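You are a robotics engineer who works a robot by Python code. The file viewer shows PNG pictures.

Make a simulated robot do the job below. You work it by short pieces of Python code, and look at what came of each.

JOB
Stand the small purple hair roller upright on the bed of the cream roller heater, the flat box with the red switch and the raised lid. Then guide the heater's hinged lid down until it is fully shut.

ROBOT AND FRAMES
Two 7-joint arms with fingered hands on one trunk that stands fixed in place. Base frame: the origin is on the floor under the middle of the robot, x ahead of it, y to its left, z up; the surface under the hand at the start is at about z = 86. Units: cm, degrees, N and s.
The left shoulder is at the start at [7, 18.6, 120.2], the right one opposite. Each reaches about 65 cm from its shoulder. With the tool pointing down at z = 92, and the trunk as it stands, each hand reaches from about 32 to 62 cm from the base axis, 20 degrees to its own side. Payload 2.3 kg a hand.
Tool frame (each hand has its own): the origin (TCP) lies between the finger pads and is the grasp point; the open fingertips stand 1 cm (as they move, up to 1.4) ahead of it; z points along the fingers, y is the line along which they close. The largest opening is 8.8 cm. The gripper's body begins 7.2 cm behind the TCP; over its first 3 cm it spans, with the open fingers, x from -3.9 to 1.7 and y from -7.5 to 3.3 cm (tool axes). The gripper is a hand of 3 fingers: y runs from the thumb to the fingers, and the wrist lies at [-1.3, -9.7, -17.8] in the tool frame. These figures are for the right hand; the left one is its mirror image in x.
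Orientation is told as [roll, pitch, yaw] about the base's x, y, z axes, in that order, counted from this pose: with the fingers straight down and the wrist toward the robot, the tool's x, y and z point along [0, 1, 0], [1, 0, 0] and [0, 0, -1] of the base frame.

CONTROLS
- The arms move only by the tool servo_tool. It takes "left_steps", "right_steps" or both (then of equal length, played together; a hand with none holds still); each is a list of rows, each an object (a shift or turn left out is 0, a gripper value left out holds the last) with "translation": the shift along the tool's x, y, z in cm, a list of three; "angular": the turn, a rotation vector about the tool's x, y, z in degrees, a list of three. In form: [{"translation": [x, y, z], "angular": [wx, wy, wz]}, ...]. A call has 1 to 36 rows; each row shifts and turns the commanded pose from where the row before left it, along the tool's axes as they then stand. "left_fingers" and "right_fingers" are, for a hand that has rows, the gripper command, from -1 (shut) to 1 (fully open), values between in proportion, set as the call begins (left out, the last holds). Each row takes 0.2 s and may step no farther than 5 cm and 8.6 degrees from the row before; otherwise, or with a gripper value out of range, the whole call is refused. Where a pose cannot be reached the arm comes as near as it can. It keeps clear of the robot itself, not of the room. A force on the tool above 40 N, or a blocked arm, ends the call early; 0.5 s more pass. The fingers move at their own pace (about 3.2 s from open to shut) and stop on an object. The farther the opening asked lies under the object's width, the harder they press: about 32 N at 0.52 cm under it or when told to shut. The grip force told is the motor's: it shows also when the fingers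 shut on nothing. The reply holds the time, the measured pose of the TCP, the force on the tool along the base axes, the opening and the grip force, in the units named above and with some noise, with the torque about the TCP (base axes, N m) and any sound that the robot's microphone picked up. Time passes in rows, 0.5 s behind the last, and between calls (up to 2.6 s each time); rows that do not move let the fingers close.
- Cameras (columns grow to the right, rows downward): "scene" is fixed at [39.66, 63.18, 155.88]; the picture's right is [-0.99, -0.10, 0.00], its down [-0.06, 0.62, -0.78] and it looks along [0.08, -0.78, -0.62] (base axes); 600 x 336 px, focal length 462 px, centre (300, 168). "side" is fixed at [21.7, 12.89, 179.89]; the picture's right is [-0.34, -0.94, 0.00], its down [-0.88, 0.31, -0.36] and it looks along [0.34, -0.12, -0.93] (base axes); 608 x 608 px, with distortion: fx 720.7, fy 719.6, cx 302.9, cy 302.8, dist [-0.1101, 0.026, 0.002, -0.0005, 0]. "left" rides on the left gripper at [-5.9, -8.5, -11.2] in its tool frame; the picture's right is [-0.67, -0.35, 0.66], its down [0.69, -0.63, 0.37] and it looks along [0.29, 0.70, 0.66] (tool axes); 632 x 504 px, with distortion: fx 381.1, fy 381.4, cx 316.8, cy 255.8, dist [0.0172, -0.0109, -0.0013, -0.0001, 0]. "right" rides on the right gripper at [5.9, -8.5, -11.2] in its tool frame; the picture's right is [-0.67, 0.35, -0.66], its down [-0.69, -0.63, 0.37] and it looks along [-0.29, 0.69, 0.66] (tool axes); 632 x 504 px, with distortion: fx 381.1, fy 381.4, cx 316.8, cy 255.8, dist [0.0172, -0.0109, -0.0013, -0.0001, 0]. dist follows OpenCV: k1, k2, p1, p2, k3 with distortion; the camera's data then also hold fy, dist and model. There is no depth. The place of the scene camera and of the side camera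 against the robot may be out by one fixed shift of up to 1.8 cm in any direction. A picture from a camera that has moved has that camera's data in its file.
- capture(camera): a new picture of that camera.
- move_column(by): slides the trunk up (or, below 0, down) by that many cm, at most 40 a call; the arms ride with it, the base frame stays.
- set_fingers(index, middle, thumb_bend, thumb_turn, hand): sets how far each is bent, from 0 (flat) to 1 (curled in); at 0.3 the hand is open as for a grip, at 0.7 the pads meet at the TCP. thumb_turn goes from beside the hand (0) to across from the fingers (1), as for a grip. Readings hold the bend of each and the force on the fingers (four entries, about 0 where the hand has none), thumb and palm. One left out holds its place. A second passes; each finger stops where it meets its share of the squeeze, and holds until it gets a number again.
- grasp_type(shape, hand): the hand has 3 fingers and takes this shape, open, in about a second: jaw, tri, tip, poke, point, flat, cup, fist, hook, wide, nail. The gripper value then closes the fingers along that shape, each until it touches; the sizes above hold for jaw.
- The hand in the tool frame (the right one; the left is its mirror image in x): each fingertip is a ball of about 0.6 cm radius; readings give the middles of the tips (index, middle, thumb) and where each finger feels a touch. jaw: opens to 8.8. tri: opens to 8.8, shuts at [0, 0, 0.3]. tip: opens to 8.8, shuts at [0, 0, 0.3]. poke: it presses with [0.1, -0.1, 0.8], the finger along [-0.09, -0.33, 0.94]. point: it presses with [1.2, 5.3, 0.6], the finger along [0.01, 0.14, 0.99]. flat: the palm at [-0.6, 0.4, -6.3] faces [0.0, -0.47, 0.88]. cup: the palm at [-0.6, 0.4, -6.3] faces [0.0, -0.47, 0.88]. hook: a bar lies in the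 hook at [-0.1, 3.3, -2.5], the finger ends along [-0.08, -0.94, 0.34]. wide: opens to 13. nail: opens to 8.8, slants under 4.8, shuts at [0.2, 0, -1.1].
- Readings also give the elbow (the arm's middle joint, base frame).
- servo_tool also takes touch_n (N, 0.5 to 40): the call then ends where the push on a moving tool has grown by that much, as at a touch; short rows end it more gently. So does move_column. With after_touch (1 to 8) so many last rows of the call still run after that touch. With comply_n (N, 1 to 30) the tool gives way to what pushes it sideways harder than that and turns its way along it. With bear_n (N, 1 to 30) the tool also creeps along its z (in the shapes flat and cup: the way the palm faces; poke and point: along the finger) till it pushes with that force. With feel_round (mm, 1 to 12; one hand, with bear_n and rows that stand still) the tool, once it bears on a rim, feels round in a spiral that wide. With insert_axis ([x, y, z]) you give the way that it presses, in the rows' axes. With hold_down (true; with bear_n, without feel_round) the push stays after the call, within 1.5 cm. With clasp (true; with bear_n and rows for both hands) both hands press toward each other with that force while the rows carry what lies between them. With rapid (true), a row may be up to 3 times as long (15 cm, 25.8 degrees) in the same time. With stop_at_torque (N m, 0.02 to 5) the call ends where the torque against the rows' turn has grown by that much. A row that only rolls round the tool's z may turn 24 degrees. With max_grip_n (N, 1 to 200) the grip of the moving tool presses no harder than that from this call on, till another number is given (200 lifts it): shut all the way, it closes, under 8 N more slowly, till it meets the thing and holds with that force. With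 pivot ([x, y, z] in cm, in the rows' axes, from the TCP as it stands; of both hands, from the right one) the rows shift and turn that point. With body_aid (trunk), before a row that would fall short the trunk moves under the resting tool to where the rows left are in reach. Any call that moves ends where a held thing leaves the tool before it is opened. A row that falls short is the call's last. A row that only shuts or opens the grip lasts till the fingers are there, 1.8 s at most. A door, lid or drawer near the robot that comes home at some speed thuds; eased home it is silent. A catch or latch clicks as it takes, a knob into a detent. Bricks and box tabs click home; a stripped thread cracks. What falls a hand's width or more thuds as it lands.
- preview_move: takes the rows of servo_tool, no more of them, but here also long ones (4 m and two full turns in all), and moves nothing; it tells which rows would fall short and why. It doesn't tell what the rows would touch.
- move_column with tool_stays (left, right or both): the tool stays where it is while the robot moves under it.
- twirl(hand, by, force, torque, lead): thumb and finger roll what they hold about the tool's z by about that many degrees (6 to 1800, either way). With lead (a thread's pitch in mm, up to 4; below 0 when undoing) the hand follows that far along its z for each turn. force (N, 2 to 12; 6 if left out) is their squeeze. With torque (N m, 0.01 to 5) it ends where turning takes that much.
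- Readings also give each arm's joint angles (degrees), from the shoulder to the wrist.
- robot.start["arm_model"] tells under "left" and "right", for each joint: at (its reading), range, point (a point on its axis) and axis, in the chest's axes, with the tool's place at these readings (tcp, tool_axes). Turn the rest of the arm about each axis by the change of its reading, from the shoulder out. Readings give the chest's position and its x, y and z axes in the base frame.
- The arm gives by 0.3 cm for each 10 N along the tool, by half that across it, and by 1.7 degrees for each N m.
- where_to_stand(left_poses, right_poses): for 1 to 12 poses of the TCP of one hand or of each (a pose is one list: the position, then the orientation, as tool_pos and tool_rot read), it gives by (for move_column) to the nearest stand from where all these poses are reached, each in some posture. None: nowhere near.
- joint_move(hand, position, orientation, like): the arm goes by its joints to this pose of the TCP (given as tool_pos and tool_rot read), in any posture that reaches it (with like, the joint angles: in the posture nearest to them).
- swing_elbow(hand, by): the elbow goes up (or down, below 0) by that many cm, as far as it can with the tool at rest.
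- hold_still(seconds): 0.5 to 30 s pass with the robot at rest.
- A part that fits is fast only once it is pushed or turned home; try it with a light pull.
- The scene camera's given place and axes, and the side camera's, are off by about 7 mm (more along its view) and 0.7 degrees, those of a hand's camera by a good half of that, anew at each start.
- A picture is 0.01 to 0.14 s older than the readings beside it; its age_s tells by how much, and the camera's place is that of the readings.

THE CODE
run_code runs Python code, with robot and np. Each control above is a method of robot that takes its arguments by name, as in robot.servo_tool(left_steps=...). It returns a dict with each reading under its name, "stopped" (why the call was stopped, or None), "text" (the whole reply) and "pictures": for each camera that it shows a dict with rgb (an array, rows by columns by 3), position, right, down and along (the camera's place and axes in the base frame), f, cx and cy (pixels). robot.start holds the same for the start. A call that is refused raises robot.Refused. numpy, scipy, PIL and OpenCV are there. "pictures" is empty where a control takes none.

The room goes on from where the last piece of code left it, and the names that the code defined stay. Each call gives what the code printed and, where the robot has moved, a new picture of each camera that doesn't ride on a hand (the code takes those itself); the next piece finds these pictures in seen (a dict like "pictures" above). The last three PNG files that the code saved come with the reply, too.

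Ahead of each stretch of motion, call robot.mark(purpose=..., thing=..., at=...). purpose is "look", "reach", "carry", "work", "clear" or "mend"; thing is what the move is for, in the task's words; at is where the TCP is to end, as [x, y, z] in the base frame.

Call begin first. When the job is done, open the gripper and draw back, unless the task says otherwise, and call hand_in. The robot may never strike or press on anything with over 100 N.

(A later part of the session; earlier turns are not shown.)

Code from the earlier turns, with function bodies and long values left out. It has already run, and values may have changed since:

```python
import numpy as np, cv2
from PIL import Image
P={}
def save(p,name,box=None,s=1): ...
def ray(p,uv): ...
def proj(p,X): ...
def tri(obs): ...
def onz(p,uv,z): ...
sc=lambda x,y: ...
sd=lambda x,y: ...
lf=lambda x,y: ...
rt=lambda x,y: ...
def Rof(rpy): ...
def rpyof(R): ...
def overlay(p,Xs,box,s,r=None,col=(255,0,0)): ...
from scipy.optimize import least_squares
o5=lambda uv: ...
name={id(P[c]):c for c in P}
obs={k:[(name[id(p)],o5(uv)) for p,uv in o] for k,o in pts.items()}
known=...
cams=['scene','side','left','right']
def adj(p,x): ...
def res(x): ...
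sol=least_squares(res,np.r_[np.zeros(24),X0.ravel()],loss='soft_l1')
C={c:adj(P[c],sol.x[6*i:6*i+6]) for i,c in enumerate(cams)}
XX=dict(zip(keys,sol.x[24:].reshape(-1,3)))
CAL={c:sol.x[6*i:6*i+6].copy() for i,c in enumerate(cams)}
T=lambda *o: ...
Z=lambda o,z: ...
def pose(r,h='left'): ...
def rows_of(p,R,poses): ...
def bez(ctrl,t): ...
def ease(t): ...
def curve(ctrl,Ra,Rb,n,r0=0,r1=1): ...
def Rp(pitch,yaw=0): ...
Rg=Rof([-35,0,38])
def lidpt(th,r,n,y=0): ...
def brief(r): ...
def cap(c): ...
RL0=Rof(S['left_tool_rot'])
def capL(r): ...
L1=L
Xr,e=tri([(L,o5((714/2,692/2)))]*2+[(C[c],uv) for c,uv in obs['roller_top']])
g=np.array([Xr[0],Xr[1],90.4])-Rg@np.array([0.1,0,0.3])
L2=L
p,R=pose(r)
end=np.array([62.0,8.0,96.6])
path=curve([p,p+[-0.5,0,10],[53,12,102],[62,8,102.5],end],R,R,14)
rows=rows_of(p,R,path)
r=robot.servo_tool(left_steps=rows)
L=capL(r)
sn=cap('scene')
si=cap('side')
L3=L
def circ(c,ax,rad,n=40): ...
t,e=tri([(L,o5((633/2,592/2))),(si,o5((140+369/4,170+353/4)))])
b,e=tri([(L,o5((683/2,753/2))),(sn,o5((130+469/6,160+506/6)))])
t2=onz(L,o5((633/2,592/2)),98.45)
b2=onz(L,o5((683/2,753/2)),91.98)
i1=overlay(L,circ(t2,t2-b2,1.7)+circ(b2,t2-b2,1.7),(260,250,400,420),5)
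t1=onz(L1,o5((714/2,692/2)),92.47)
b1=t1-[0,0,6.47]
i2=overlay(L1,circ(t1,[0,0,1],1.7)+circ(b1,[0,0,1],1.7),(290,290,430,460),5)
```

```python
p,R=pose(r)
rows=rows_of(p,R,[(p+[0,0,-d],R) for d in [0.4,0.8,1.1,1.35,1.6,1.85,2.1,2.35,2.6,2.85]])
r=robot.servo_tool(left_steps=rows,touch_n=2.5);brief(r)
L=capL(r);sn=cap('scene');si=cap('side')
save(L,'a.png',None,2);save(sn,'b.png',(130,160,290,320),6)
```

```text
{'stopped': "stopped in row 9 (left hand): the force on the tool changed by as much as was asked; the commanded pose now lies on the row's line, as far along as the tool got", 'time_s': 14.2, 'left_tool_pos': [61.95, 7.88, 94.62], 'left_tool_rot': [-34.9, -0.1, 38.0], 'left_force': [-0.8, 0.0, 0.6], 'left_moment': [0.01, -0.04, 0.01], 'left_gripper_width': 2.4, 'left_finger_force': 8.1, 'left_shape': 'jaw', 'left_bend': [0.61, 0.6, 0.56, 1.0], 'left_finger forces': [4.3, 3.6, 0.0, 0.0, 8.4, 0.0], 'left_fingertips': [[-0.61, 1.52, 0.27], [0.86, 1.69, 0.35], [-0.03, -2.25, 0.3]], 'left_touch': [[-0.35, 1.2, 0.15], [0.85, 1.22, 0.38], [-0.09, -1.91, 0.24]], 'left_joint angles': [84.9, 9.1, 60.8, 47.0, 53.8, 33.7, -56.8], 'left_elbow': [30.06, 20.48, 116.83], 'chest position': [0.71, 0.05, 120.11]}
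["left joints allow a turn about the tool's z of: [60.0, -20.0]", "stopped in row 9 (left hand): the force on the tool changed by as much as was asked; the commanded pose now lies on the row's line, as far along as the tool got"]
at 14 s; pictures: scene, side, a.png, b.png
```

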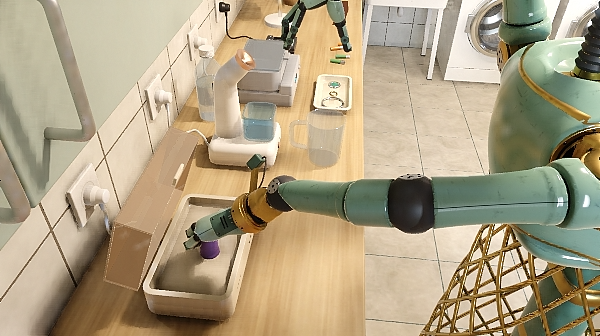

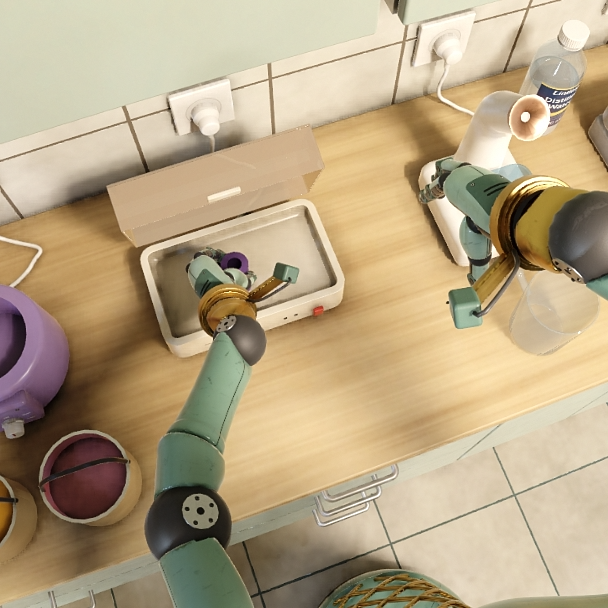

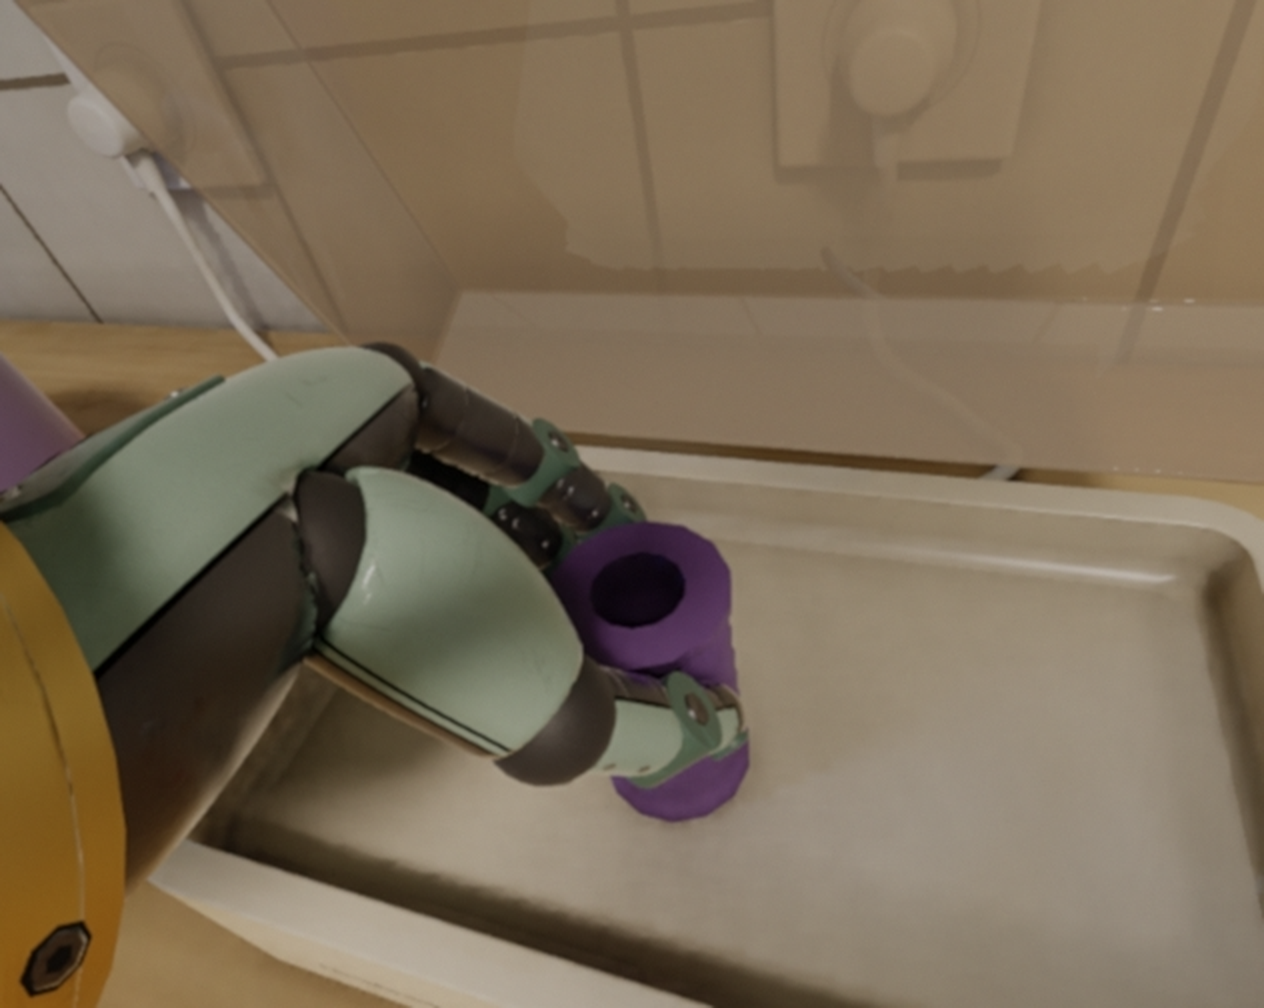

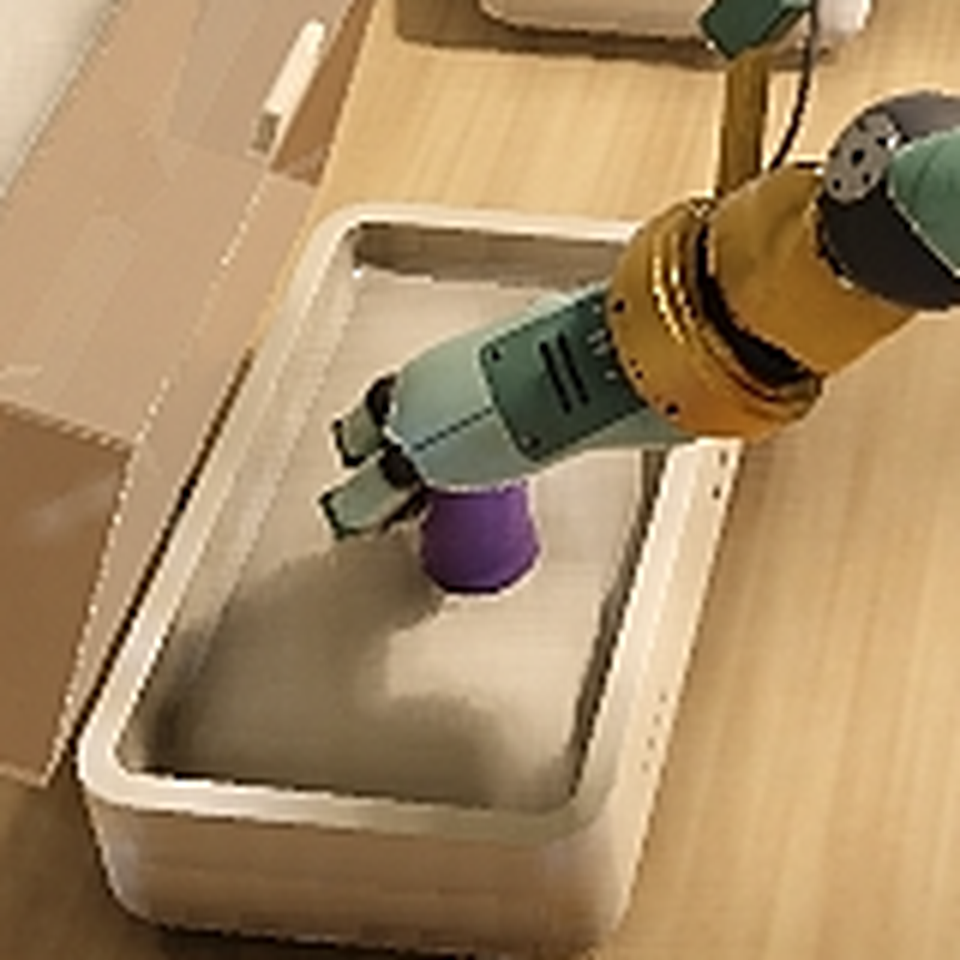

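```python
L4=L
p,R=pose(r)
up=np.array([60.3,8.8,100.2])
rows=[{}]+rows_of(p,R,curve([p,p+[-0.4,0.6,3.5],up],R,R,5))
Rt=Rp(58)
pre=np.array([63.0,6.8,111.3])
path2=curve([up,[56,9,105],[57.5,7,113],pre],R,Rt,13,0,0.95)
print(robot.preview_move(left_steps=rows+rows_of(up,R,path2))['text'])
for q,Q in path2: print(q.round(1),(q+Q@[0,4.3,0.5]).round(1),(q+Q@[0,-3.6,0.8]).round(1))
robot.mark(purpose='clear',thing='small purple hair roller',at=up.tolist())
r=robot.servo_tool(left_steps=rows,left_fingers=0.35);brief(r)
if r['stopped'] is None:
    p,R=pose(r)
    robot.mark(purpose='reach',thing="heater's hinged lid",at=[65.4,6.8,107.6])
    r=robot.servo_tool(left_steps=rows_of(p,R,curve([p,[56,9,105],[57.5,7,113],pre],R,Rt,13,0,0.95)),left_fingers=-0.2);brief(r)
L=capL(r);sn=cap('scene');si=cap('side')
save(L,'a.png',None,2);save(sn,'b.png',(100,110,290,320),5);save(si,'c.png',(140,130,350,380),4)
```

```text
every row is in reach
left fingertips at the last pose, as now bent (base frame): [[64.4, 6.3, 111.9], [64.5, 7.8, 112.0], [61.2, 6.8, 109.9]]
[ 60.1   8.8 100.4] [ 63.7  11.2 100.1] [57.5  6.3 99.7]
[ 59.5   8.8 101.2] [ 63.2  11.1 101. ] [ 56.9   6.4 100.3]
[ 58.9   8.8 102.3] [ 62.6  11.  102.3] [ 56.2   6.5 101.2]
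[ 58.3   8.6 103.8] [ 62.1  10.7 104.1] [ 55.5   6.5 102.5]
[ 57.9   8.4 105.5] [ 61.8  10.2 106.1] [ 55.1   6.6 104. ]
[ 57.8   8.1 107.3] [ 61.8   9.6 108.2] [ 55.    6.6 105.5]
[ 58.2   7.8 109. ] [ 62.2   9.  110.1] [ 55.4   6.6 106.9]
[ 58.9   7.4 110.3] [ 62.9   8.3 111.7] [ 56.1   6.6 108. ]
[ 59.9   7.2 111.1] [ 63.9   7.7 112.7] [ 57.2   6.6 108.7]
[ 61.    7.  111.5] [ 65.    7.3 113.2] [ 58.3   6.7 109. ]
[ 62.    6.9 111.5] [ 65.9   7.  113.3] [ 59.3   6.8 109. ]
[ 62.7   6.8 111.4] [ 66.6   6.8 113.2] [ 60.1   6.8 108.8]
[ 63.    6.8 111.3] [ 66.9   6.8 113.2] [ 60.4   6.8 108.7]
{'stopped': None, 'time_s': 17.2, 'left_tool_pos': [60.27, 8.84, 100.34], 'left_tool_rot': [-35.0, -0.2, 38.0], 'left_force': [0.0, 0.4, -0.1], 'left_moment': [-0.01, 0.02, -0.02], 'left_gripper_width': 5.89, 'left_finger_force': 0.0, 'left_shape': 'jaw', 'left_bend': [0.43, 0.43, 0.44, 0.99], 'left_finger forces': [0.0, 0.1, 0.1, 0.0, 0.0, 0.0], 'left_fingertips': [[-0.47, 3.58, 0.35], [0.9, 3.66, 0.36], [-0.01, -3.65, 0.17]], 'left_joint angles': [96.6, 18.5, 60.8, 67.8, 53.5, 42.1, -52.6], 'left_elbow': [28.99, 23.83, 121.62], 'chest position': [0.7, 0.09, 120.11]}
["left joints allow a turn about the tool's z of: [80.0, -40.0]"]
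{'stopped': None, 'time_s': 20.0, 'left_tool_pos': [63.16, 6.79, 111.24], 'left_tool_rot': [0.3, -32.0, -0.2], 'left_force': [-0.1, -0.3, -0.3], 'left_moment': [-0.02, 0.02, -0.01], 'left_gripper_width': 3.56, 'left_finger_force': 0.1, 'left_shape': 'jaw', 'left_bend': [0.55, 0.54, 0.54, 1.0], 'left_finger forces': [0.0, 0.0, 0.0, 0.0, 0.1, 0.0], 'left_fingertips': [[-0.49, 2.31, 0.25], [0.95, 2.43, 0.37], [-0.09, -2.46, 0.11]], 'left_joint angles': [112.4, 9.5, 51.0, 67.0, 44.9, 40.3, -83.2], 'left_elbow': [28.77, 20.6, 127.3], 'chest position': [0.72, 0.04, 120.07]}
["left joints allow a turn about the tool's z of: [30.0, -40.0]"]
at 20 s; pictures: scene, side, a.png, b.png, c.png
```

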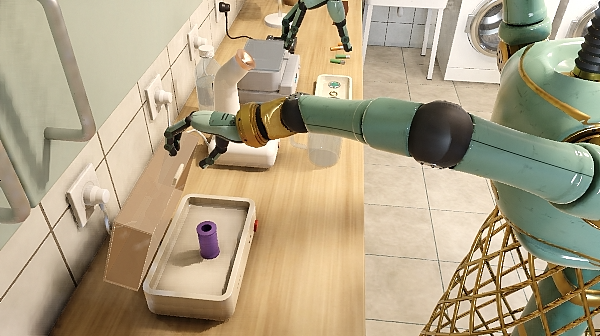

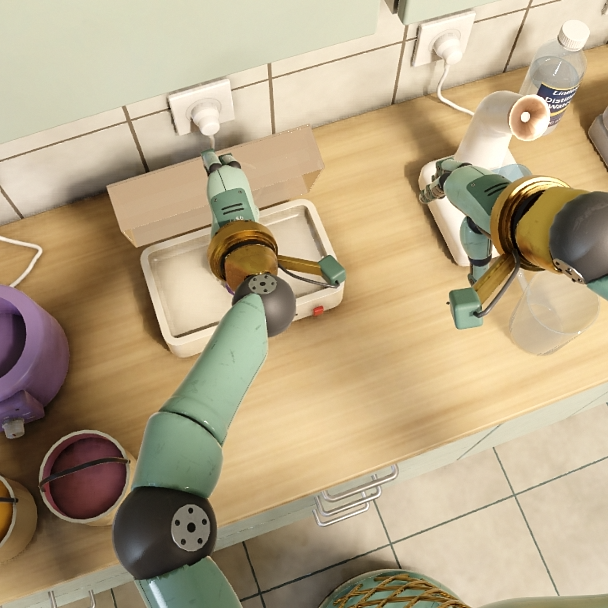

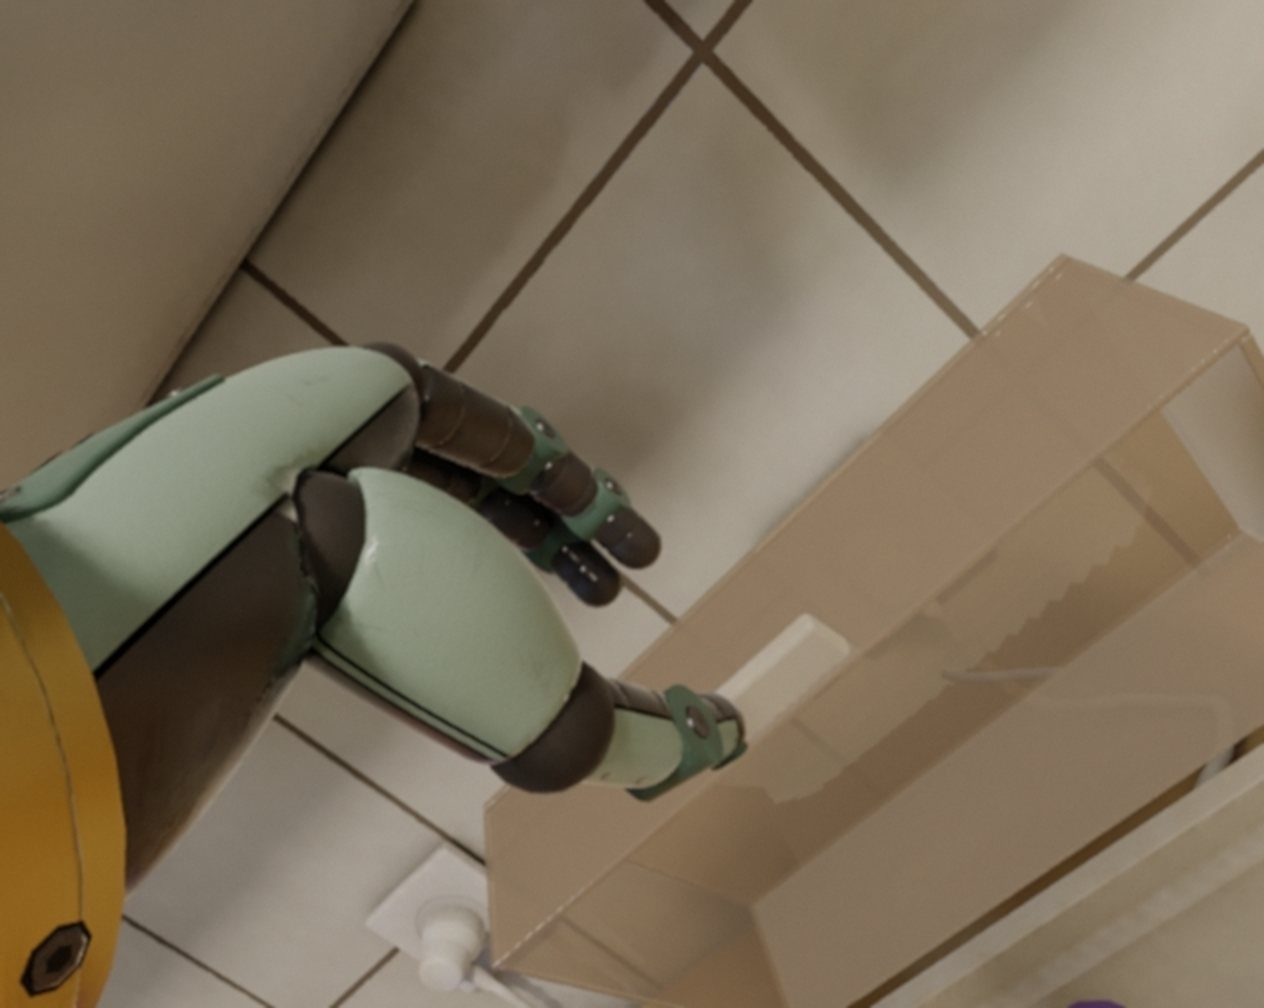

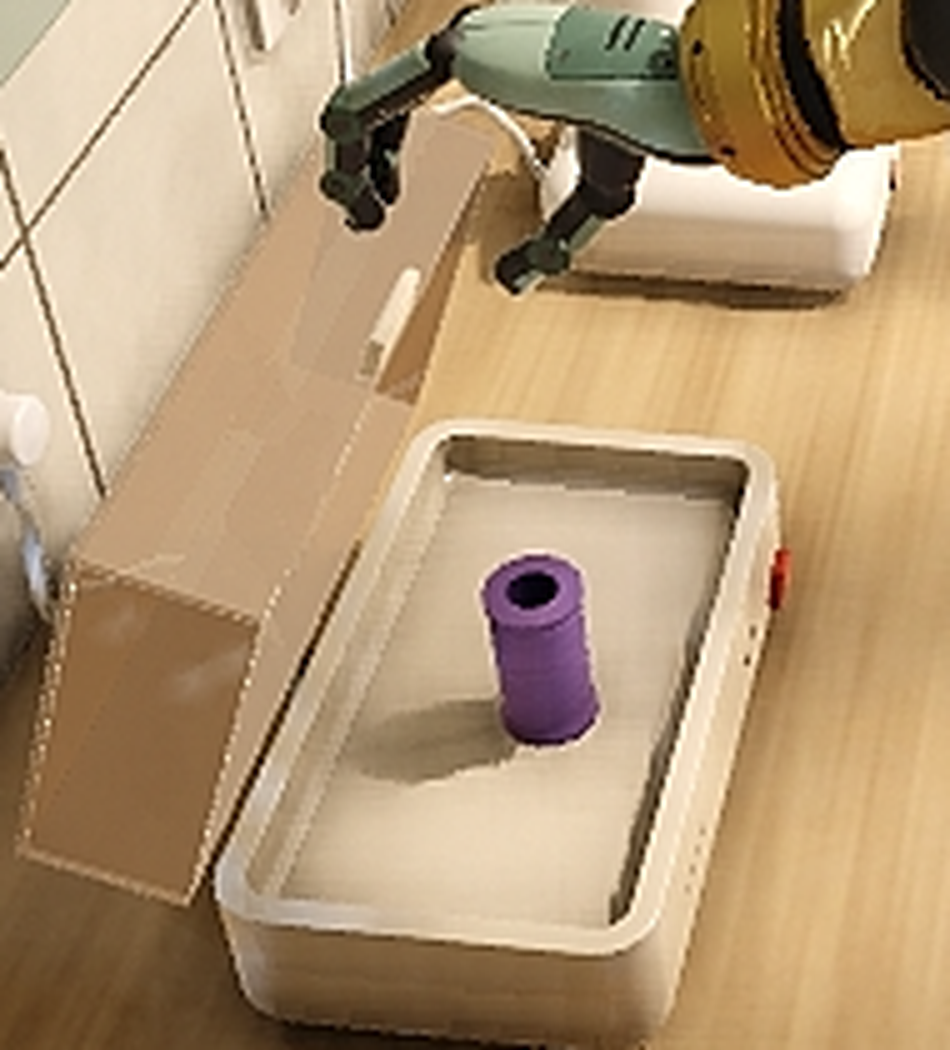

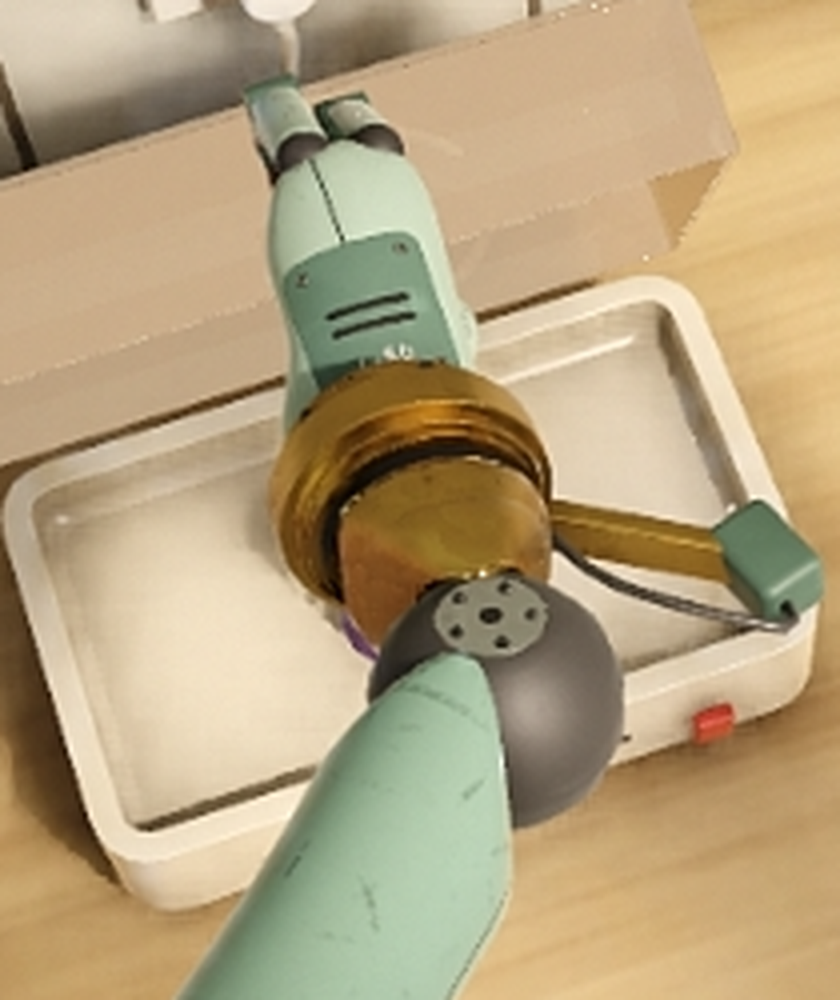

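```python
L5=L; sn5=sn; r5=r
p5,R5=pose(r)
HL={'L1':L1,'L2':L2,'L3':L3,'L4':L4,'L5':L5}
h=lambda k,x,y:(k,o5((x/2,y/2)))
obs2={k:list(v) for k,v in obs.items() if k not in('tab_L','tab_R')}
obs2['roller_top']+=[h('L1',714,692)]
obs2['led1']+=[h('L1',1122,651),h('L2',1143,548)]
obs2['led2']+=[h('L1',1185,660),h('L2',1221,556)]
obs2['lid_hinge_L']+=[h('L1',690,259),h('L2',647,149)]
obs2['lid_hinge_R']+=[h('L3',1257,542)]
obs2['lid_top_front_L']+=[h('L3',72,101),h('L5',494,966)]
obs2['lid_top_front_R']+=[h('L5',1249,329)]
obs2['lid_top_back_R']+=[h('L5',1063,254)]
obs2['lid_top_back_L']+=[h('L5',484,805)]
obs2['plug']+=[h('L3',886,141),h('L4',887,72)]
obs2['tab_base_R']=[h('L3',835,17),h('L5',851,651),('left',o5((362+387/10,85+175/10))),('right',o5((130+380*.11,60+460*.11))),('side',o5((200+412/10,170+218/10)))]
obs2['tab_base_L']=[h('L3',566,42),('left',o5((362+175/10,85+412/10))),('right',o5((130+78*.11,60+160*.11))),('side',o5((200+90/10,170+333/10))),('scene',o5((165+160*.06,155+382*.06)))]
obs2['tab_tipU_R']=[h('L5',807,612),('left',o5((362+327/10,85+95/10))),('right',o5((130+432*.11,60+362*.11))),('side',o5((200+398/10,170+162/10))),('scene',o5((165+278*.06,155+97*.06)))]
keys2=list(obs2)
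allc=dict(C);allc.update(HL)
X0=np.array([tri([(allc[c],uv) for c,uv in obs2[k]])[0] for k in keys2])
def camR(p): return np.stack([p['right'],p['down'],p['along']],1)
def build(x):
    D={c:adj(P[c],x[6*i:6*i+6]) for i,c in enumerate(cams)}
    d=x[12:18]-CAL['left']
    for j,k in enumerate(HL):
        M=camR(HL[k])@camR(C['left']).T
        D[k]=adj(HL[k],np.r_[M@d[:3],M@d[3:]]+x[24+6*j:30+6*j])
    D['leftT']=D['left'];D['left']=adj(D['left'],x[54:60])
    return D
tp5=p5+np.array(r5['left_fingertips'])@R5.T
known2=[('leftT' if c=='left' else c,uv,X,s) for c,uv,X,s in known]+[('scene',o5((100+366/5,110+212/5)),tp5[1],1),('scene',o5((100+511/5,110+272/5)),tp5[2],1),('L5',o5((635/2,543/2)),tp5[0],2),('L5',o5((597/2,583/2)),tp5[1],2)]
def res2(x):
    D=build(x);X=x[60:].reshape(-1,3);r=[]
    for i,c in enumerate(cams):
        st,sr=(0.9,0.5) if i<2 else (0.35,0.35)
        r+=list(x[6*i:6*i+3]/st)+list(x[6*i+3:6*i+6]/sr)
    for j in range(6): r+=list(x[24+6*j:27+6*j]/0.08)+list(x[27+6*j:30+6*j]/0.15)
    for k,Xk in zip(keys2,X):
        for c,uv in obs2[k]: r+=list((proj(D[c],Xk)[0]-uv)/0.7)
    for c,uv,Xk,s in known2: r+=list((proj(D[c],Xk)[0]-uv)/s)
    return np.array(r)
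sol2=least_squares(res2,np.r_[sol.x[:24],np.zeros(36),X0.ravel()],loss='soft_l1')
print(sol2.x[:60].reshape(-1,6).round(2))
D=build(sol2.x);X2=dict(zip(keys2,sol2.x[60:].reshape(-1,3)))
for k in keys2: print(k,X2[k].round(2),round(max(np.abs(proj(D[c],X2[k])[0]-uv).max() for c,uv in obs2[k]),1))
for c,uv,Xk,s in known2: print(c,(proj(D[c],Xk)[0]-uv).round(1))
def ontoolx(cam,uv,xt):
    o,v=ray(cam,o5(uv));o=R5.T@(o-p5);v=R5.T@v;return (o+v*(xt-o[0])/v[0]).round(2)
print('index DIP/PIP',[ontoolx(D['L5'],(612/2,485/2),x) for x in(-1.0,-1.3)],[ontoolx(D['L5'],(542/2,425/2),x) for x in(-1.1,-1.4)])
print('middle DIP/PIP',[ontoolx(D['scene'],(100+339/5,110+188/5),x) for x in(1.6,2)],[ontoolx(D['scene'],(100+342/5,110+123/5),x) for x in(2,2.4)])
print('thumb IP',[ontoolx(D['scene'],(100+552/5,110+260/5),x) for x in(0.5,0.8)],[ontoolx(D['L5'],(698/2,722/2),x) for x in(-0.6,-0.9)])
```

```text
[[ 0.85  0.16 -0.82 -0.27  1.05 -0.08]
 [ 1.67 -0.48 -0.49  0.05  0.16 -0.04]
 [-0.83 -0.07  0.28 -0.03  0.03 -0.16]
 [ 0.41 -0.52 -0.24  0.22  0.05 -0.05]
 [ 0.04 -0.04 -0.   -0.06 -0.01 -0.04]
 [-0.01  0.02 -0.02  0.06 -0.   -0.03]
 [ 0.    0.   -0.01  0.    0.    0.03]
 [ 0.02 -0.06  0.06 -0.02 -0.11 -0.1 ]
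 [ 0.    0.03  0.08 -0.06 -0.02  0.14]
 [-0.02  0.02  0.02  0.05 -0.04 -0.04]]
roller_top [49.75 13.46 92.33] 0.2
switch [54.76 -1.02 88.94] 0.4
lid_top_back_L [ 70.75  19.35 108.09] 0.7
lid_top_back_R [ 70.6   -5.38 108.19] 0.7
lid_top_front_L [ 65.55  19.3  106.19] 2.5
lid_top_front_R [ 65.46  -5.4  106.22] 1.9
lid_hinge_L [70.53 19.36 92.29] 0.8
lid_hinge_R [70.37 -5.36 92.65] 0.8
led1 [55.27  3.48 88.91] 0.1
led2 [55.26  2.01 88.93] 0.3
plug [80.71  5.02 98.99] 1.1
sockTL [ 84.71   9.13 102.88] 1.3
sockTR [ 84.08   0.92 103.23] 0.6
tab_base_R [ 65.55   4.98 106.45] 0.6
tab_base_L [ 65.45   8.81 106.47] 7.6
tab_tipU_R [ 65.41   4.97 108.04] 2.6
leftT [0.1 3.1]
leftT [ 1.  -0.1]
leftT [-2.9 -0. ]
right [-0.8  1.1]
right [-0.1 -0.8]
right [ 0.1 -1.7]
scene [-0.5  0.2]
scene [-0.1  0.3]
scene [ 0.3 -0.8]
scene [ 0.2 -1.4]
scene [-0.8  0.5]
scene [ 0.7 -1.3]
L5 [-0.1 -1.7]
L5 [-0.8 -1.8]
index DIP/PIP [array([-1.  ,  3.26, -0.55]), array([-1.3 ,  2.49, -1.22])] [array([-1.1 ,  4.03, -2.52]), array([-1.4 ,  3.19, -3.08])]
middle DIP/PIP [array([ 1.6 ,  3.44, -0.7 ]), array([ 2.  ,  3.44, -1.05])] [array([ 2.  ,  4.31, -3.35]), array([ 2.4 ,  4.3 , -3.68])]
thumb IP [array([ 0.5 , -3.26, -1.35]), array([ 0.8 , -3.22, -1.61])] [array([-0.6 , -3.14, -1.19]), array([-0.9 , -3.5 , -1.78])]
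at 20 s; pictures: none, as the robot has not moved
```

```python
def line_xz(ob,yaw=0.0):
    A=[];b=[]
    dirv=np.array([np.sin(np.radians(yaw)),np.cos(np.radians(yaw)),0])
    for c,uv in ob:
        o,v=ray(D[c],uv);n=np.cross(v,dirv);n/=np.linalg.norm(n)
        w=D[c]['f']/np.linalg.norm(o-[63,7,95])/15
        A.append(w*n[[0,2]]);b.append(w*(n@o-n[1]*6.95))
    s=np.linalg.lstsq(np.array(A),np.array(b),rcond=None)[0]
    return s.round(2),(np.array(A)@s-b).round(2)
w=lambda o:(name[id(o[0])],o5(o[1]))
for yaw in [0,0.3]:
    print(yaw)
    print('rear rim outer',line_xz([h('L1',800,269),h('L1',1250,272),h('L2',750,156),h('L2',1250,136),h('L3',700,502),h('L3',1100,547),h('L4',650,452),h('L4',1100,490),w(sd(300,479)),w(sd(650,368)),w(sc(330,525)),h('L5',1100,855)],yaw))
    print('front rim outer',line_xz([h('L1',700,529),h('L1',1250,594),h('L2',700,411),h('L2',1250,450),h('L3',350,966),w(sd(450,810)),w(sd(800,697)),w(sc(655,566))],yaw))
    print('lid rear edge',line_xz([h('L1',800,259),h('L1',1250,260),h('L2',750,145),h('L2',1250,118),h('L3',700,488),h('L3',1100,528),h('L4',650,436),h('L4',1100,470),w(sd(300,472)),h('L5',1100,843),w(sc(262,650))],yaw))
    print('lid front edge',line_xz([h('L3',300,82),h('L3',1000,12),h('L5',1000,530),h('L5',650,832),w(sd(300,402)),w(sd(680,281)),w(sc(330,412))],yaw))
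def draw(cam,segs,box,s):
    im=Image.fromarray(np.asarray(cam['rgb']).astype(np.uint8)).crop(box)
    im=np.array(im.resize((int(im.width*s),int(im.height*s)),Image.BICUBIC))
    for a,b in segs:
        for t in np.linspace(0,1,max(3,int(np.linalg.norm(np.array(a)-b)*2))):
            c=((proj(cam,np.array(a)*(1-t)+np.array(b)*t)[0]+0.5-np.array(box[:2]))*s)
            if np.abs(c).max()<5000: cv2.circle(im,(int(c[0]),int(c[1])),1,(255,0,0),-1)
    return im
def boxsegs(f,a,b,c):
    import itertools
    V=list(itertools.product(a,b,c));return [(f(*u),f(*v)) for u,v in itertools.combinations(V,2) if sum(x!=y for x,y in zip(u,v))==1]
H=np.array([70.48,6.95,92.42])
f=lambda r_,n_,y_:lidpt(70,r_,n_,y_)
segs=boxsegs(f,(14.8,16.3),(0.2,0.7),(-2,2))
ims=[draw(D['L5'],segs,(350,285,450,385),5),draw(D['scene'],segs,(165,155,190,180),20),draw(D['side'],segs,(200,170,250,220),10),draw(D['right'],segs,(132,62,182,112),10)]
Image.fromarray(np.vstack([np.hstack(ims[:2]),np.hstack(ims[2:])])).save('a.png')
segs+=boxsegs(f,(0,14.8),(0,5.6),(-12.35,12.35))
Image.fromarray(draw(D['L5'],segs,(220,100,632,504),3)).save('b.png')
Image.fromarray(draw(D['L3'],segs,(0,0,632,300),2.4)).save('c.png')
```

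```text
0
rear rim outer (array([70.31, 91.94]), array([-0.04, -0.01, -0.01,  0.02, -0.07,  0.03,  0.03,  0.  , -0.01,
       -0.01, -0.02,  0.04]))
front rim outer (array([55.44, 91.79]), array([ 0.05,  0.07, -0.08, -0.02, -0.06,  0.  ,  0.08,  0.09]))
lid rear edge (array([70.6, 92.3]), array([ 0.02,  0.04,  0.08, -0.04, -0.05, -0.06, -0.02, -0.08,  0.07,
        0.21, -0.02]))
lid front edge (array([ 65.44, 106.31]), array([ 0.1 , -0.07, -0.07,  0.01,  0.04,  0.01, -0.01]))
0.3
rear rim outer (array([70.33, 91.93]), array([-0.02, -0.02,  0.01,  0.01, -0.04, -0.  ,  0.06, -0.03,  0.01,
       -0.02, -0.01,  0.04]))
front rim outer (array([55.41, 91.82]), array([ 0.08,  0.04, -0.06, -0.04, -0.05,  0.  ,  0.05,  0.08]))
lid rear edge (array([70.61, 92.3 ]), array([ 0.04,  0.03,  0.1 , -0.06, -0.03, -0.1 ,  0.01, -0.12,  0.09,
        0.21, -0.  ]))
lid front edge (array([ 65.44, 106.31]), array([ 0.11, -0.08, -0.09,  0.02,  0.05, -0.01, -0.  ]))
at 20 s; pictures: a.png, b.png, c.png
```

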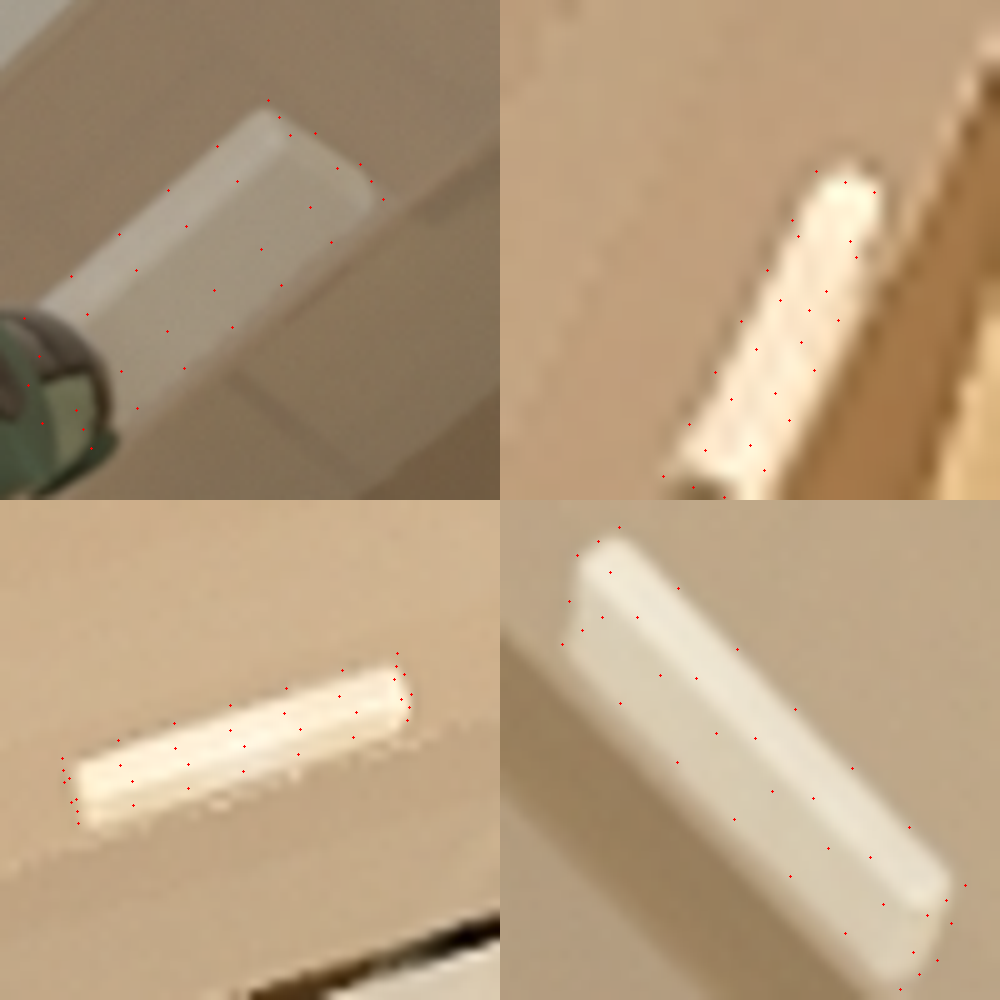

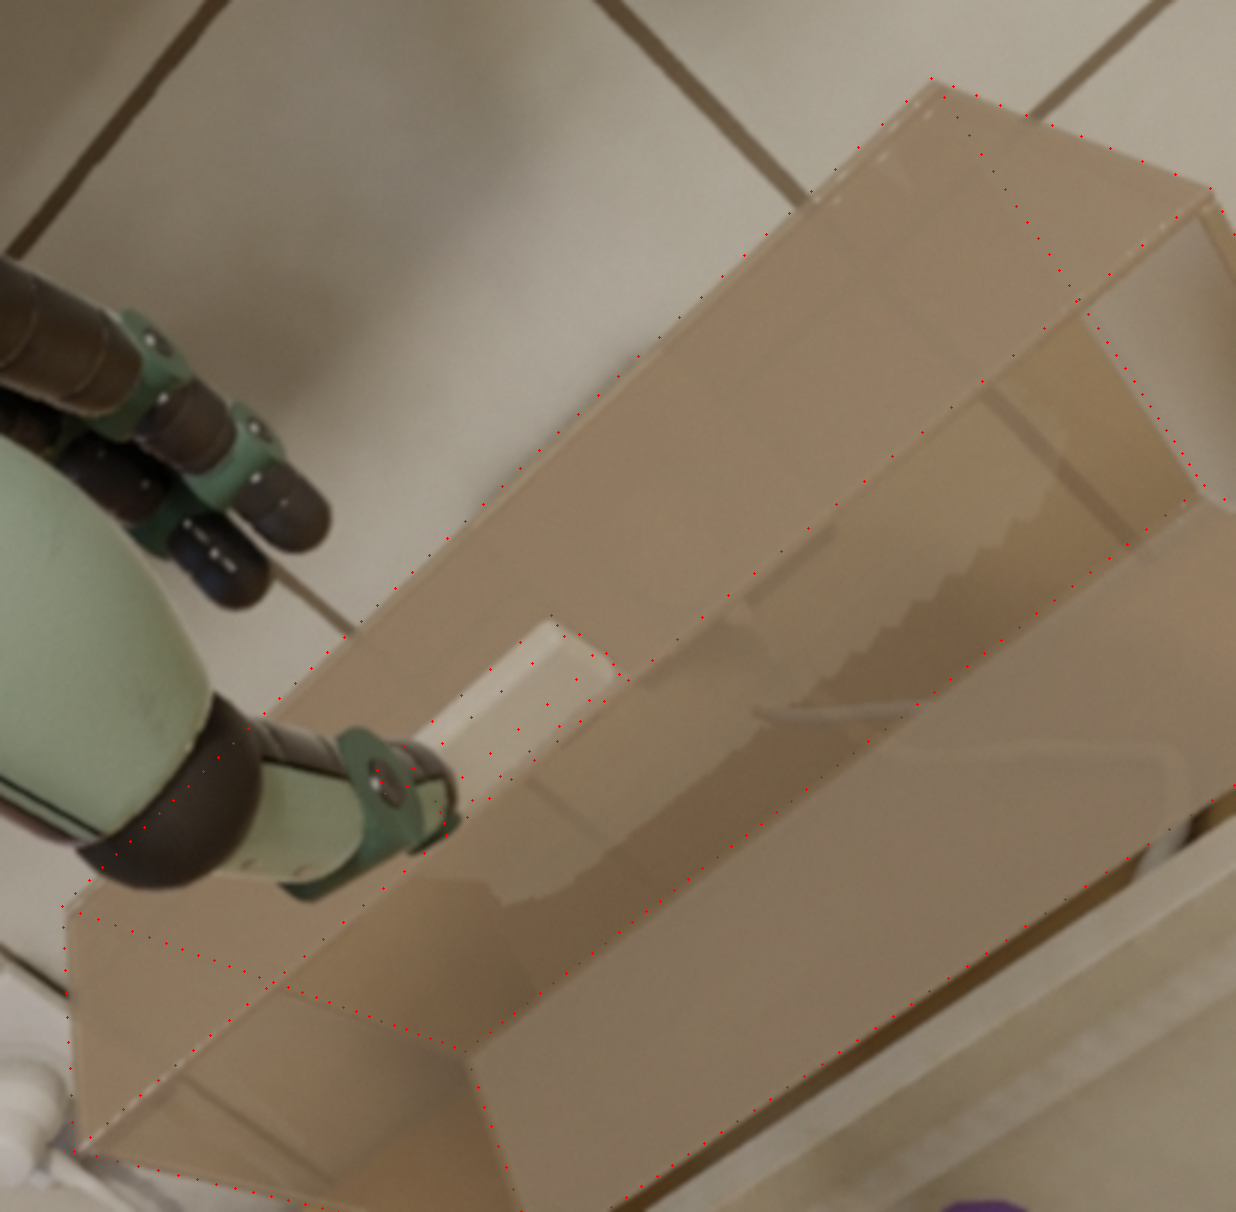

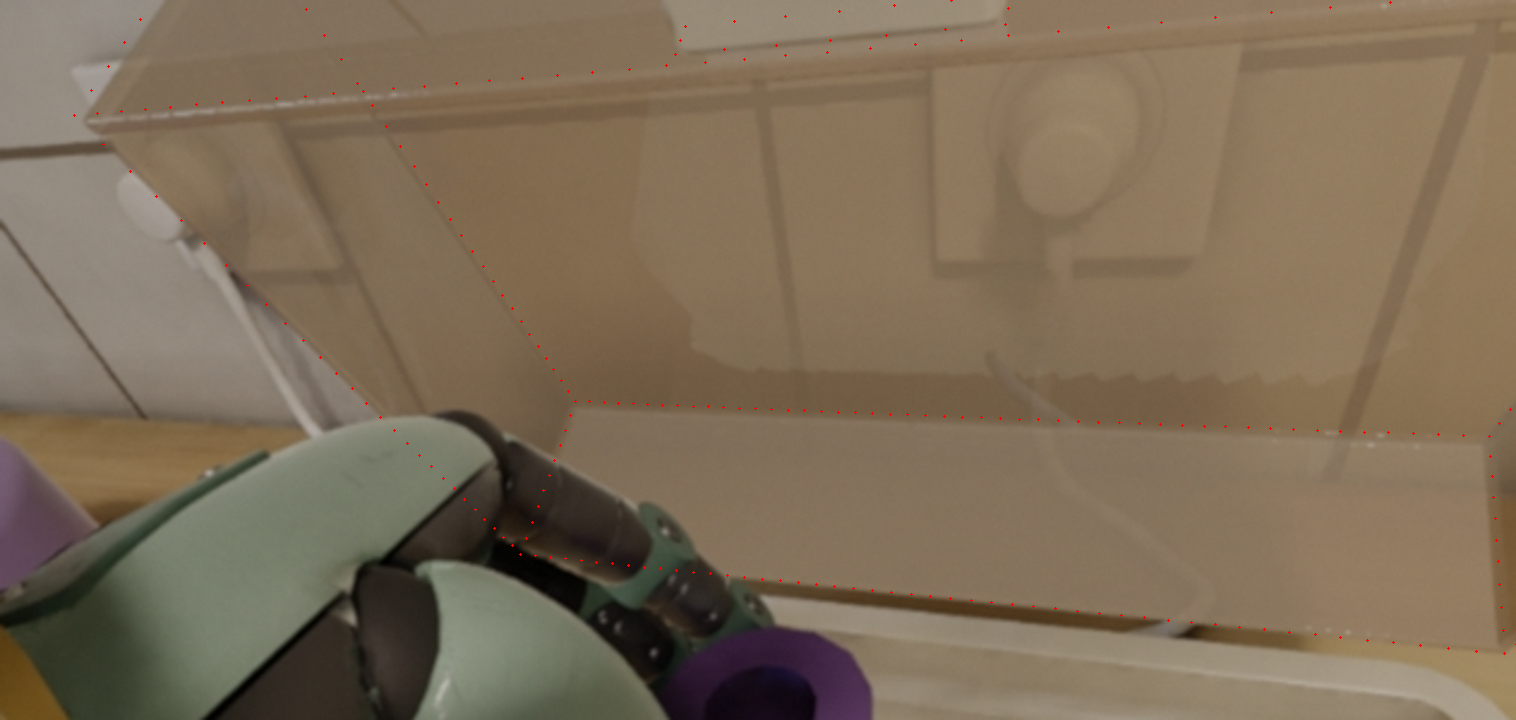

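```python
CAL={c:sol2.x[6*i:6*i+6].copy() for i,c in enumerate(cams)}
calL=np.r_[RL0.T@CAL['left'][:3],RL0.T@CAL['left'][3:]]
H=np.array([70.68,6.92,92.0]);TH0=69.85
def pitch_of(th): return float(np.interp(th,[-5,0,15,30,45,TH0],[26,26,27,32,42,62]))
def tabpose(th,rr=None):
    if rr is None: rr=np.interp(th,[0,25,TH0],[16.22,16.1,16.08])
    Q=Rp(pitch_of(th));return lidpt(th,rr,0.37)-Q@np.array([0.1,0,0.3]),Q
p,R=pose(r)
g,Q=tabpose(TH0);print(g)
app=curve([p,g-Q[:,2]*2,g],R,Q,6)
arc=[tabpose(t) for t in np.linspace(TH0,0,15)[1:]]
pv=robot.preview_move(left_steps=rows_of(p,R,app+arc))['text'];print(pv)
if 'every row is in reach' in pv:
    r=robot.servo_tool(left_steps=rows_of(p,R,app));brief(r)
    def inlid(X,th):
        t=np.radians(th);d=np.atleast_2d(X)-H
        return np.stack([d@[-np.cos(t),0,np.sin(t)],d@[np.sin(t),0,np.cos(t)],d[:,1]],1).round(2)
    p,R=pose(r);print(inlid(p+np.array(r['left_fingertips']+[[0.1,0,0.3]])@R.T,TH0))
    L=capL(r);sn=cap('scene')
    f=lambda r_,n_,y_:lidpt(TH0,r_,n_,y_)
    Image.fromarray(draw(L,boxsegs(f,(15.2,16.75),(0.12,0.62),(-2,2)),(240,220,460,420),5)).save('a.png');save(sn,'b.png',(140,110,240,210),9)
```

```text
[ 65.34728874   6.82       107.48814897]
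every row is in reach
left fingertips at the last pose, as now bent (base frame): [[55.4, 6.3, 94.4], [55.4, 7.7, 94.4], [53.2, 6.8, 90.1]]
{'stopped': None, 'time_s': 22.3, 'left_tool_pos': [65.28, 7.05, 107.46], 'left_tool_rot': [-0.3, -27.7, 0.2], 'left_force': [-0.7, -0.3, -0.7], 'left_moment': [-0.05, 0.02, -0.01], 'left_gripper_width': 3.56, 'left_finger_force': 0.0, 'left_shape': 'jaw', 'left_bend': [0.55, 0.54, 0.54, 1.0], 'left_finger forces': [0.1, 0.0, 0.0, 0.0, 0.0, 0.0], 'left_fingertips': [[-0.49, 2.31, 0.25], [0.95, 2.43, 0.37], [-0.09, -2.46, 0.11]], 'left_joint angles': [103.6, 3.6, 49.7, 48.8, 56.1, 32.0, -95.3], 'left_elbow': [29.48, 18.24, 123.9], 'chest position': [0.73, 0.03, 120.07]}
["left joints allow a turn about the tool's z of: [10.0, -20.0]"]
[[16.43  2.58 -0.35]
 [16.32  2.71  1.09]
 [15.94 -2.17  0.03]
 [16.08  0.3   0.23]]
at 22 s; pictures: scene, side, a.png, b.png
```

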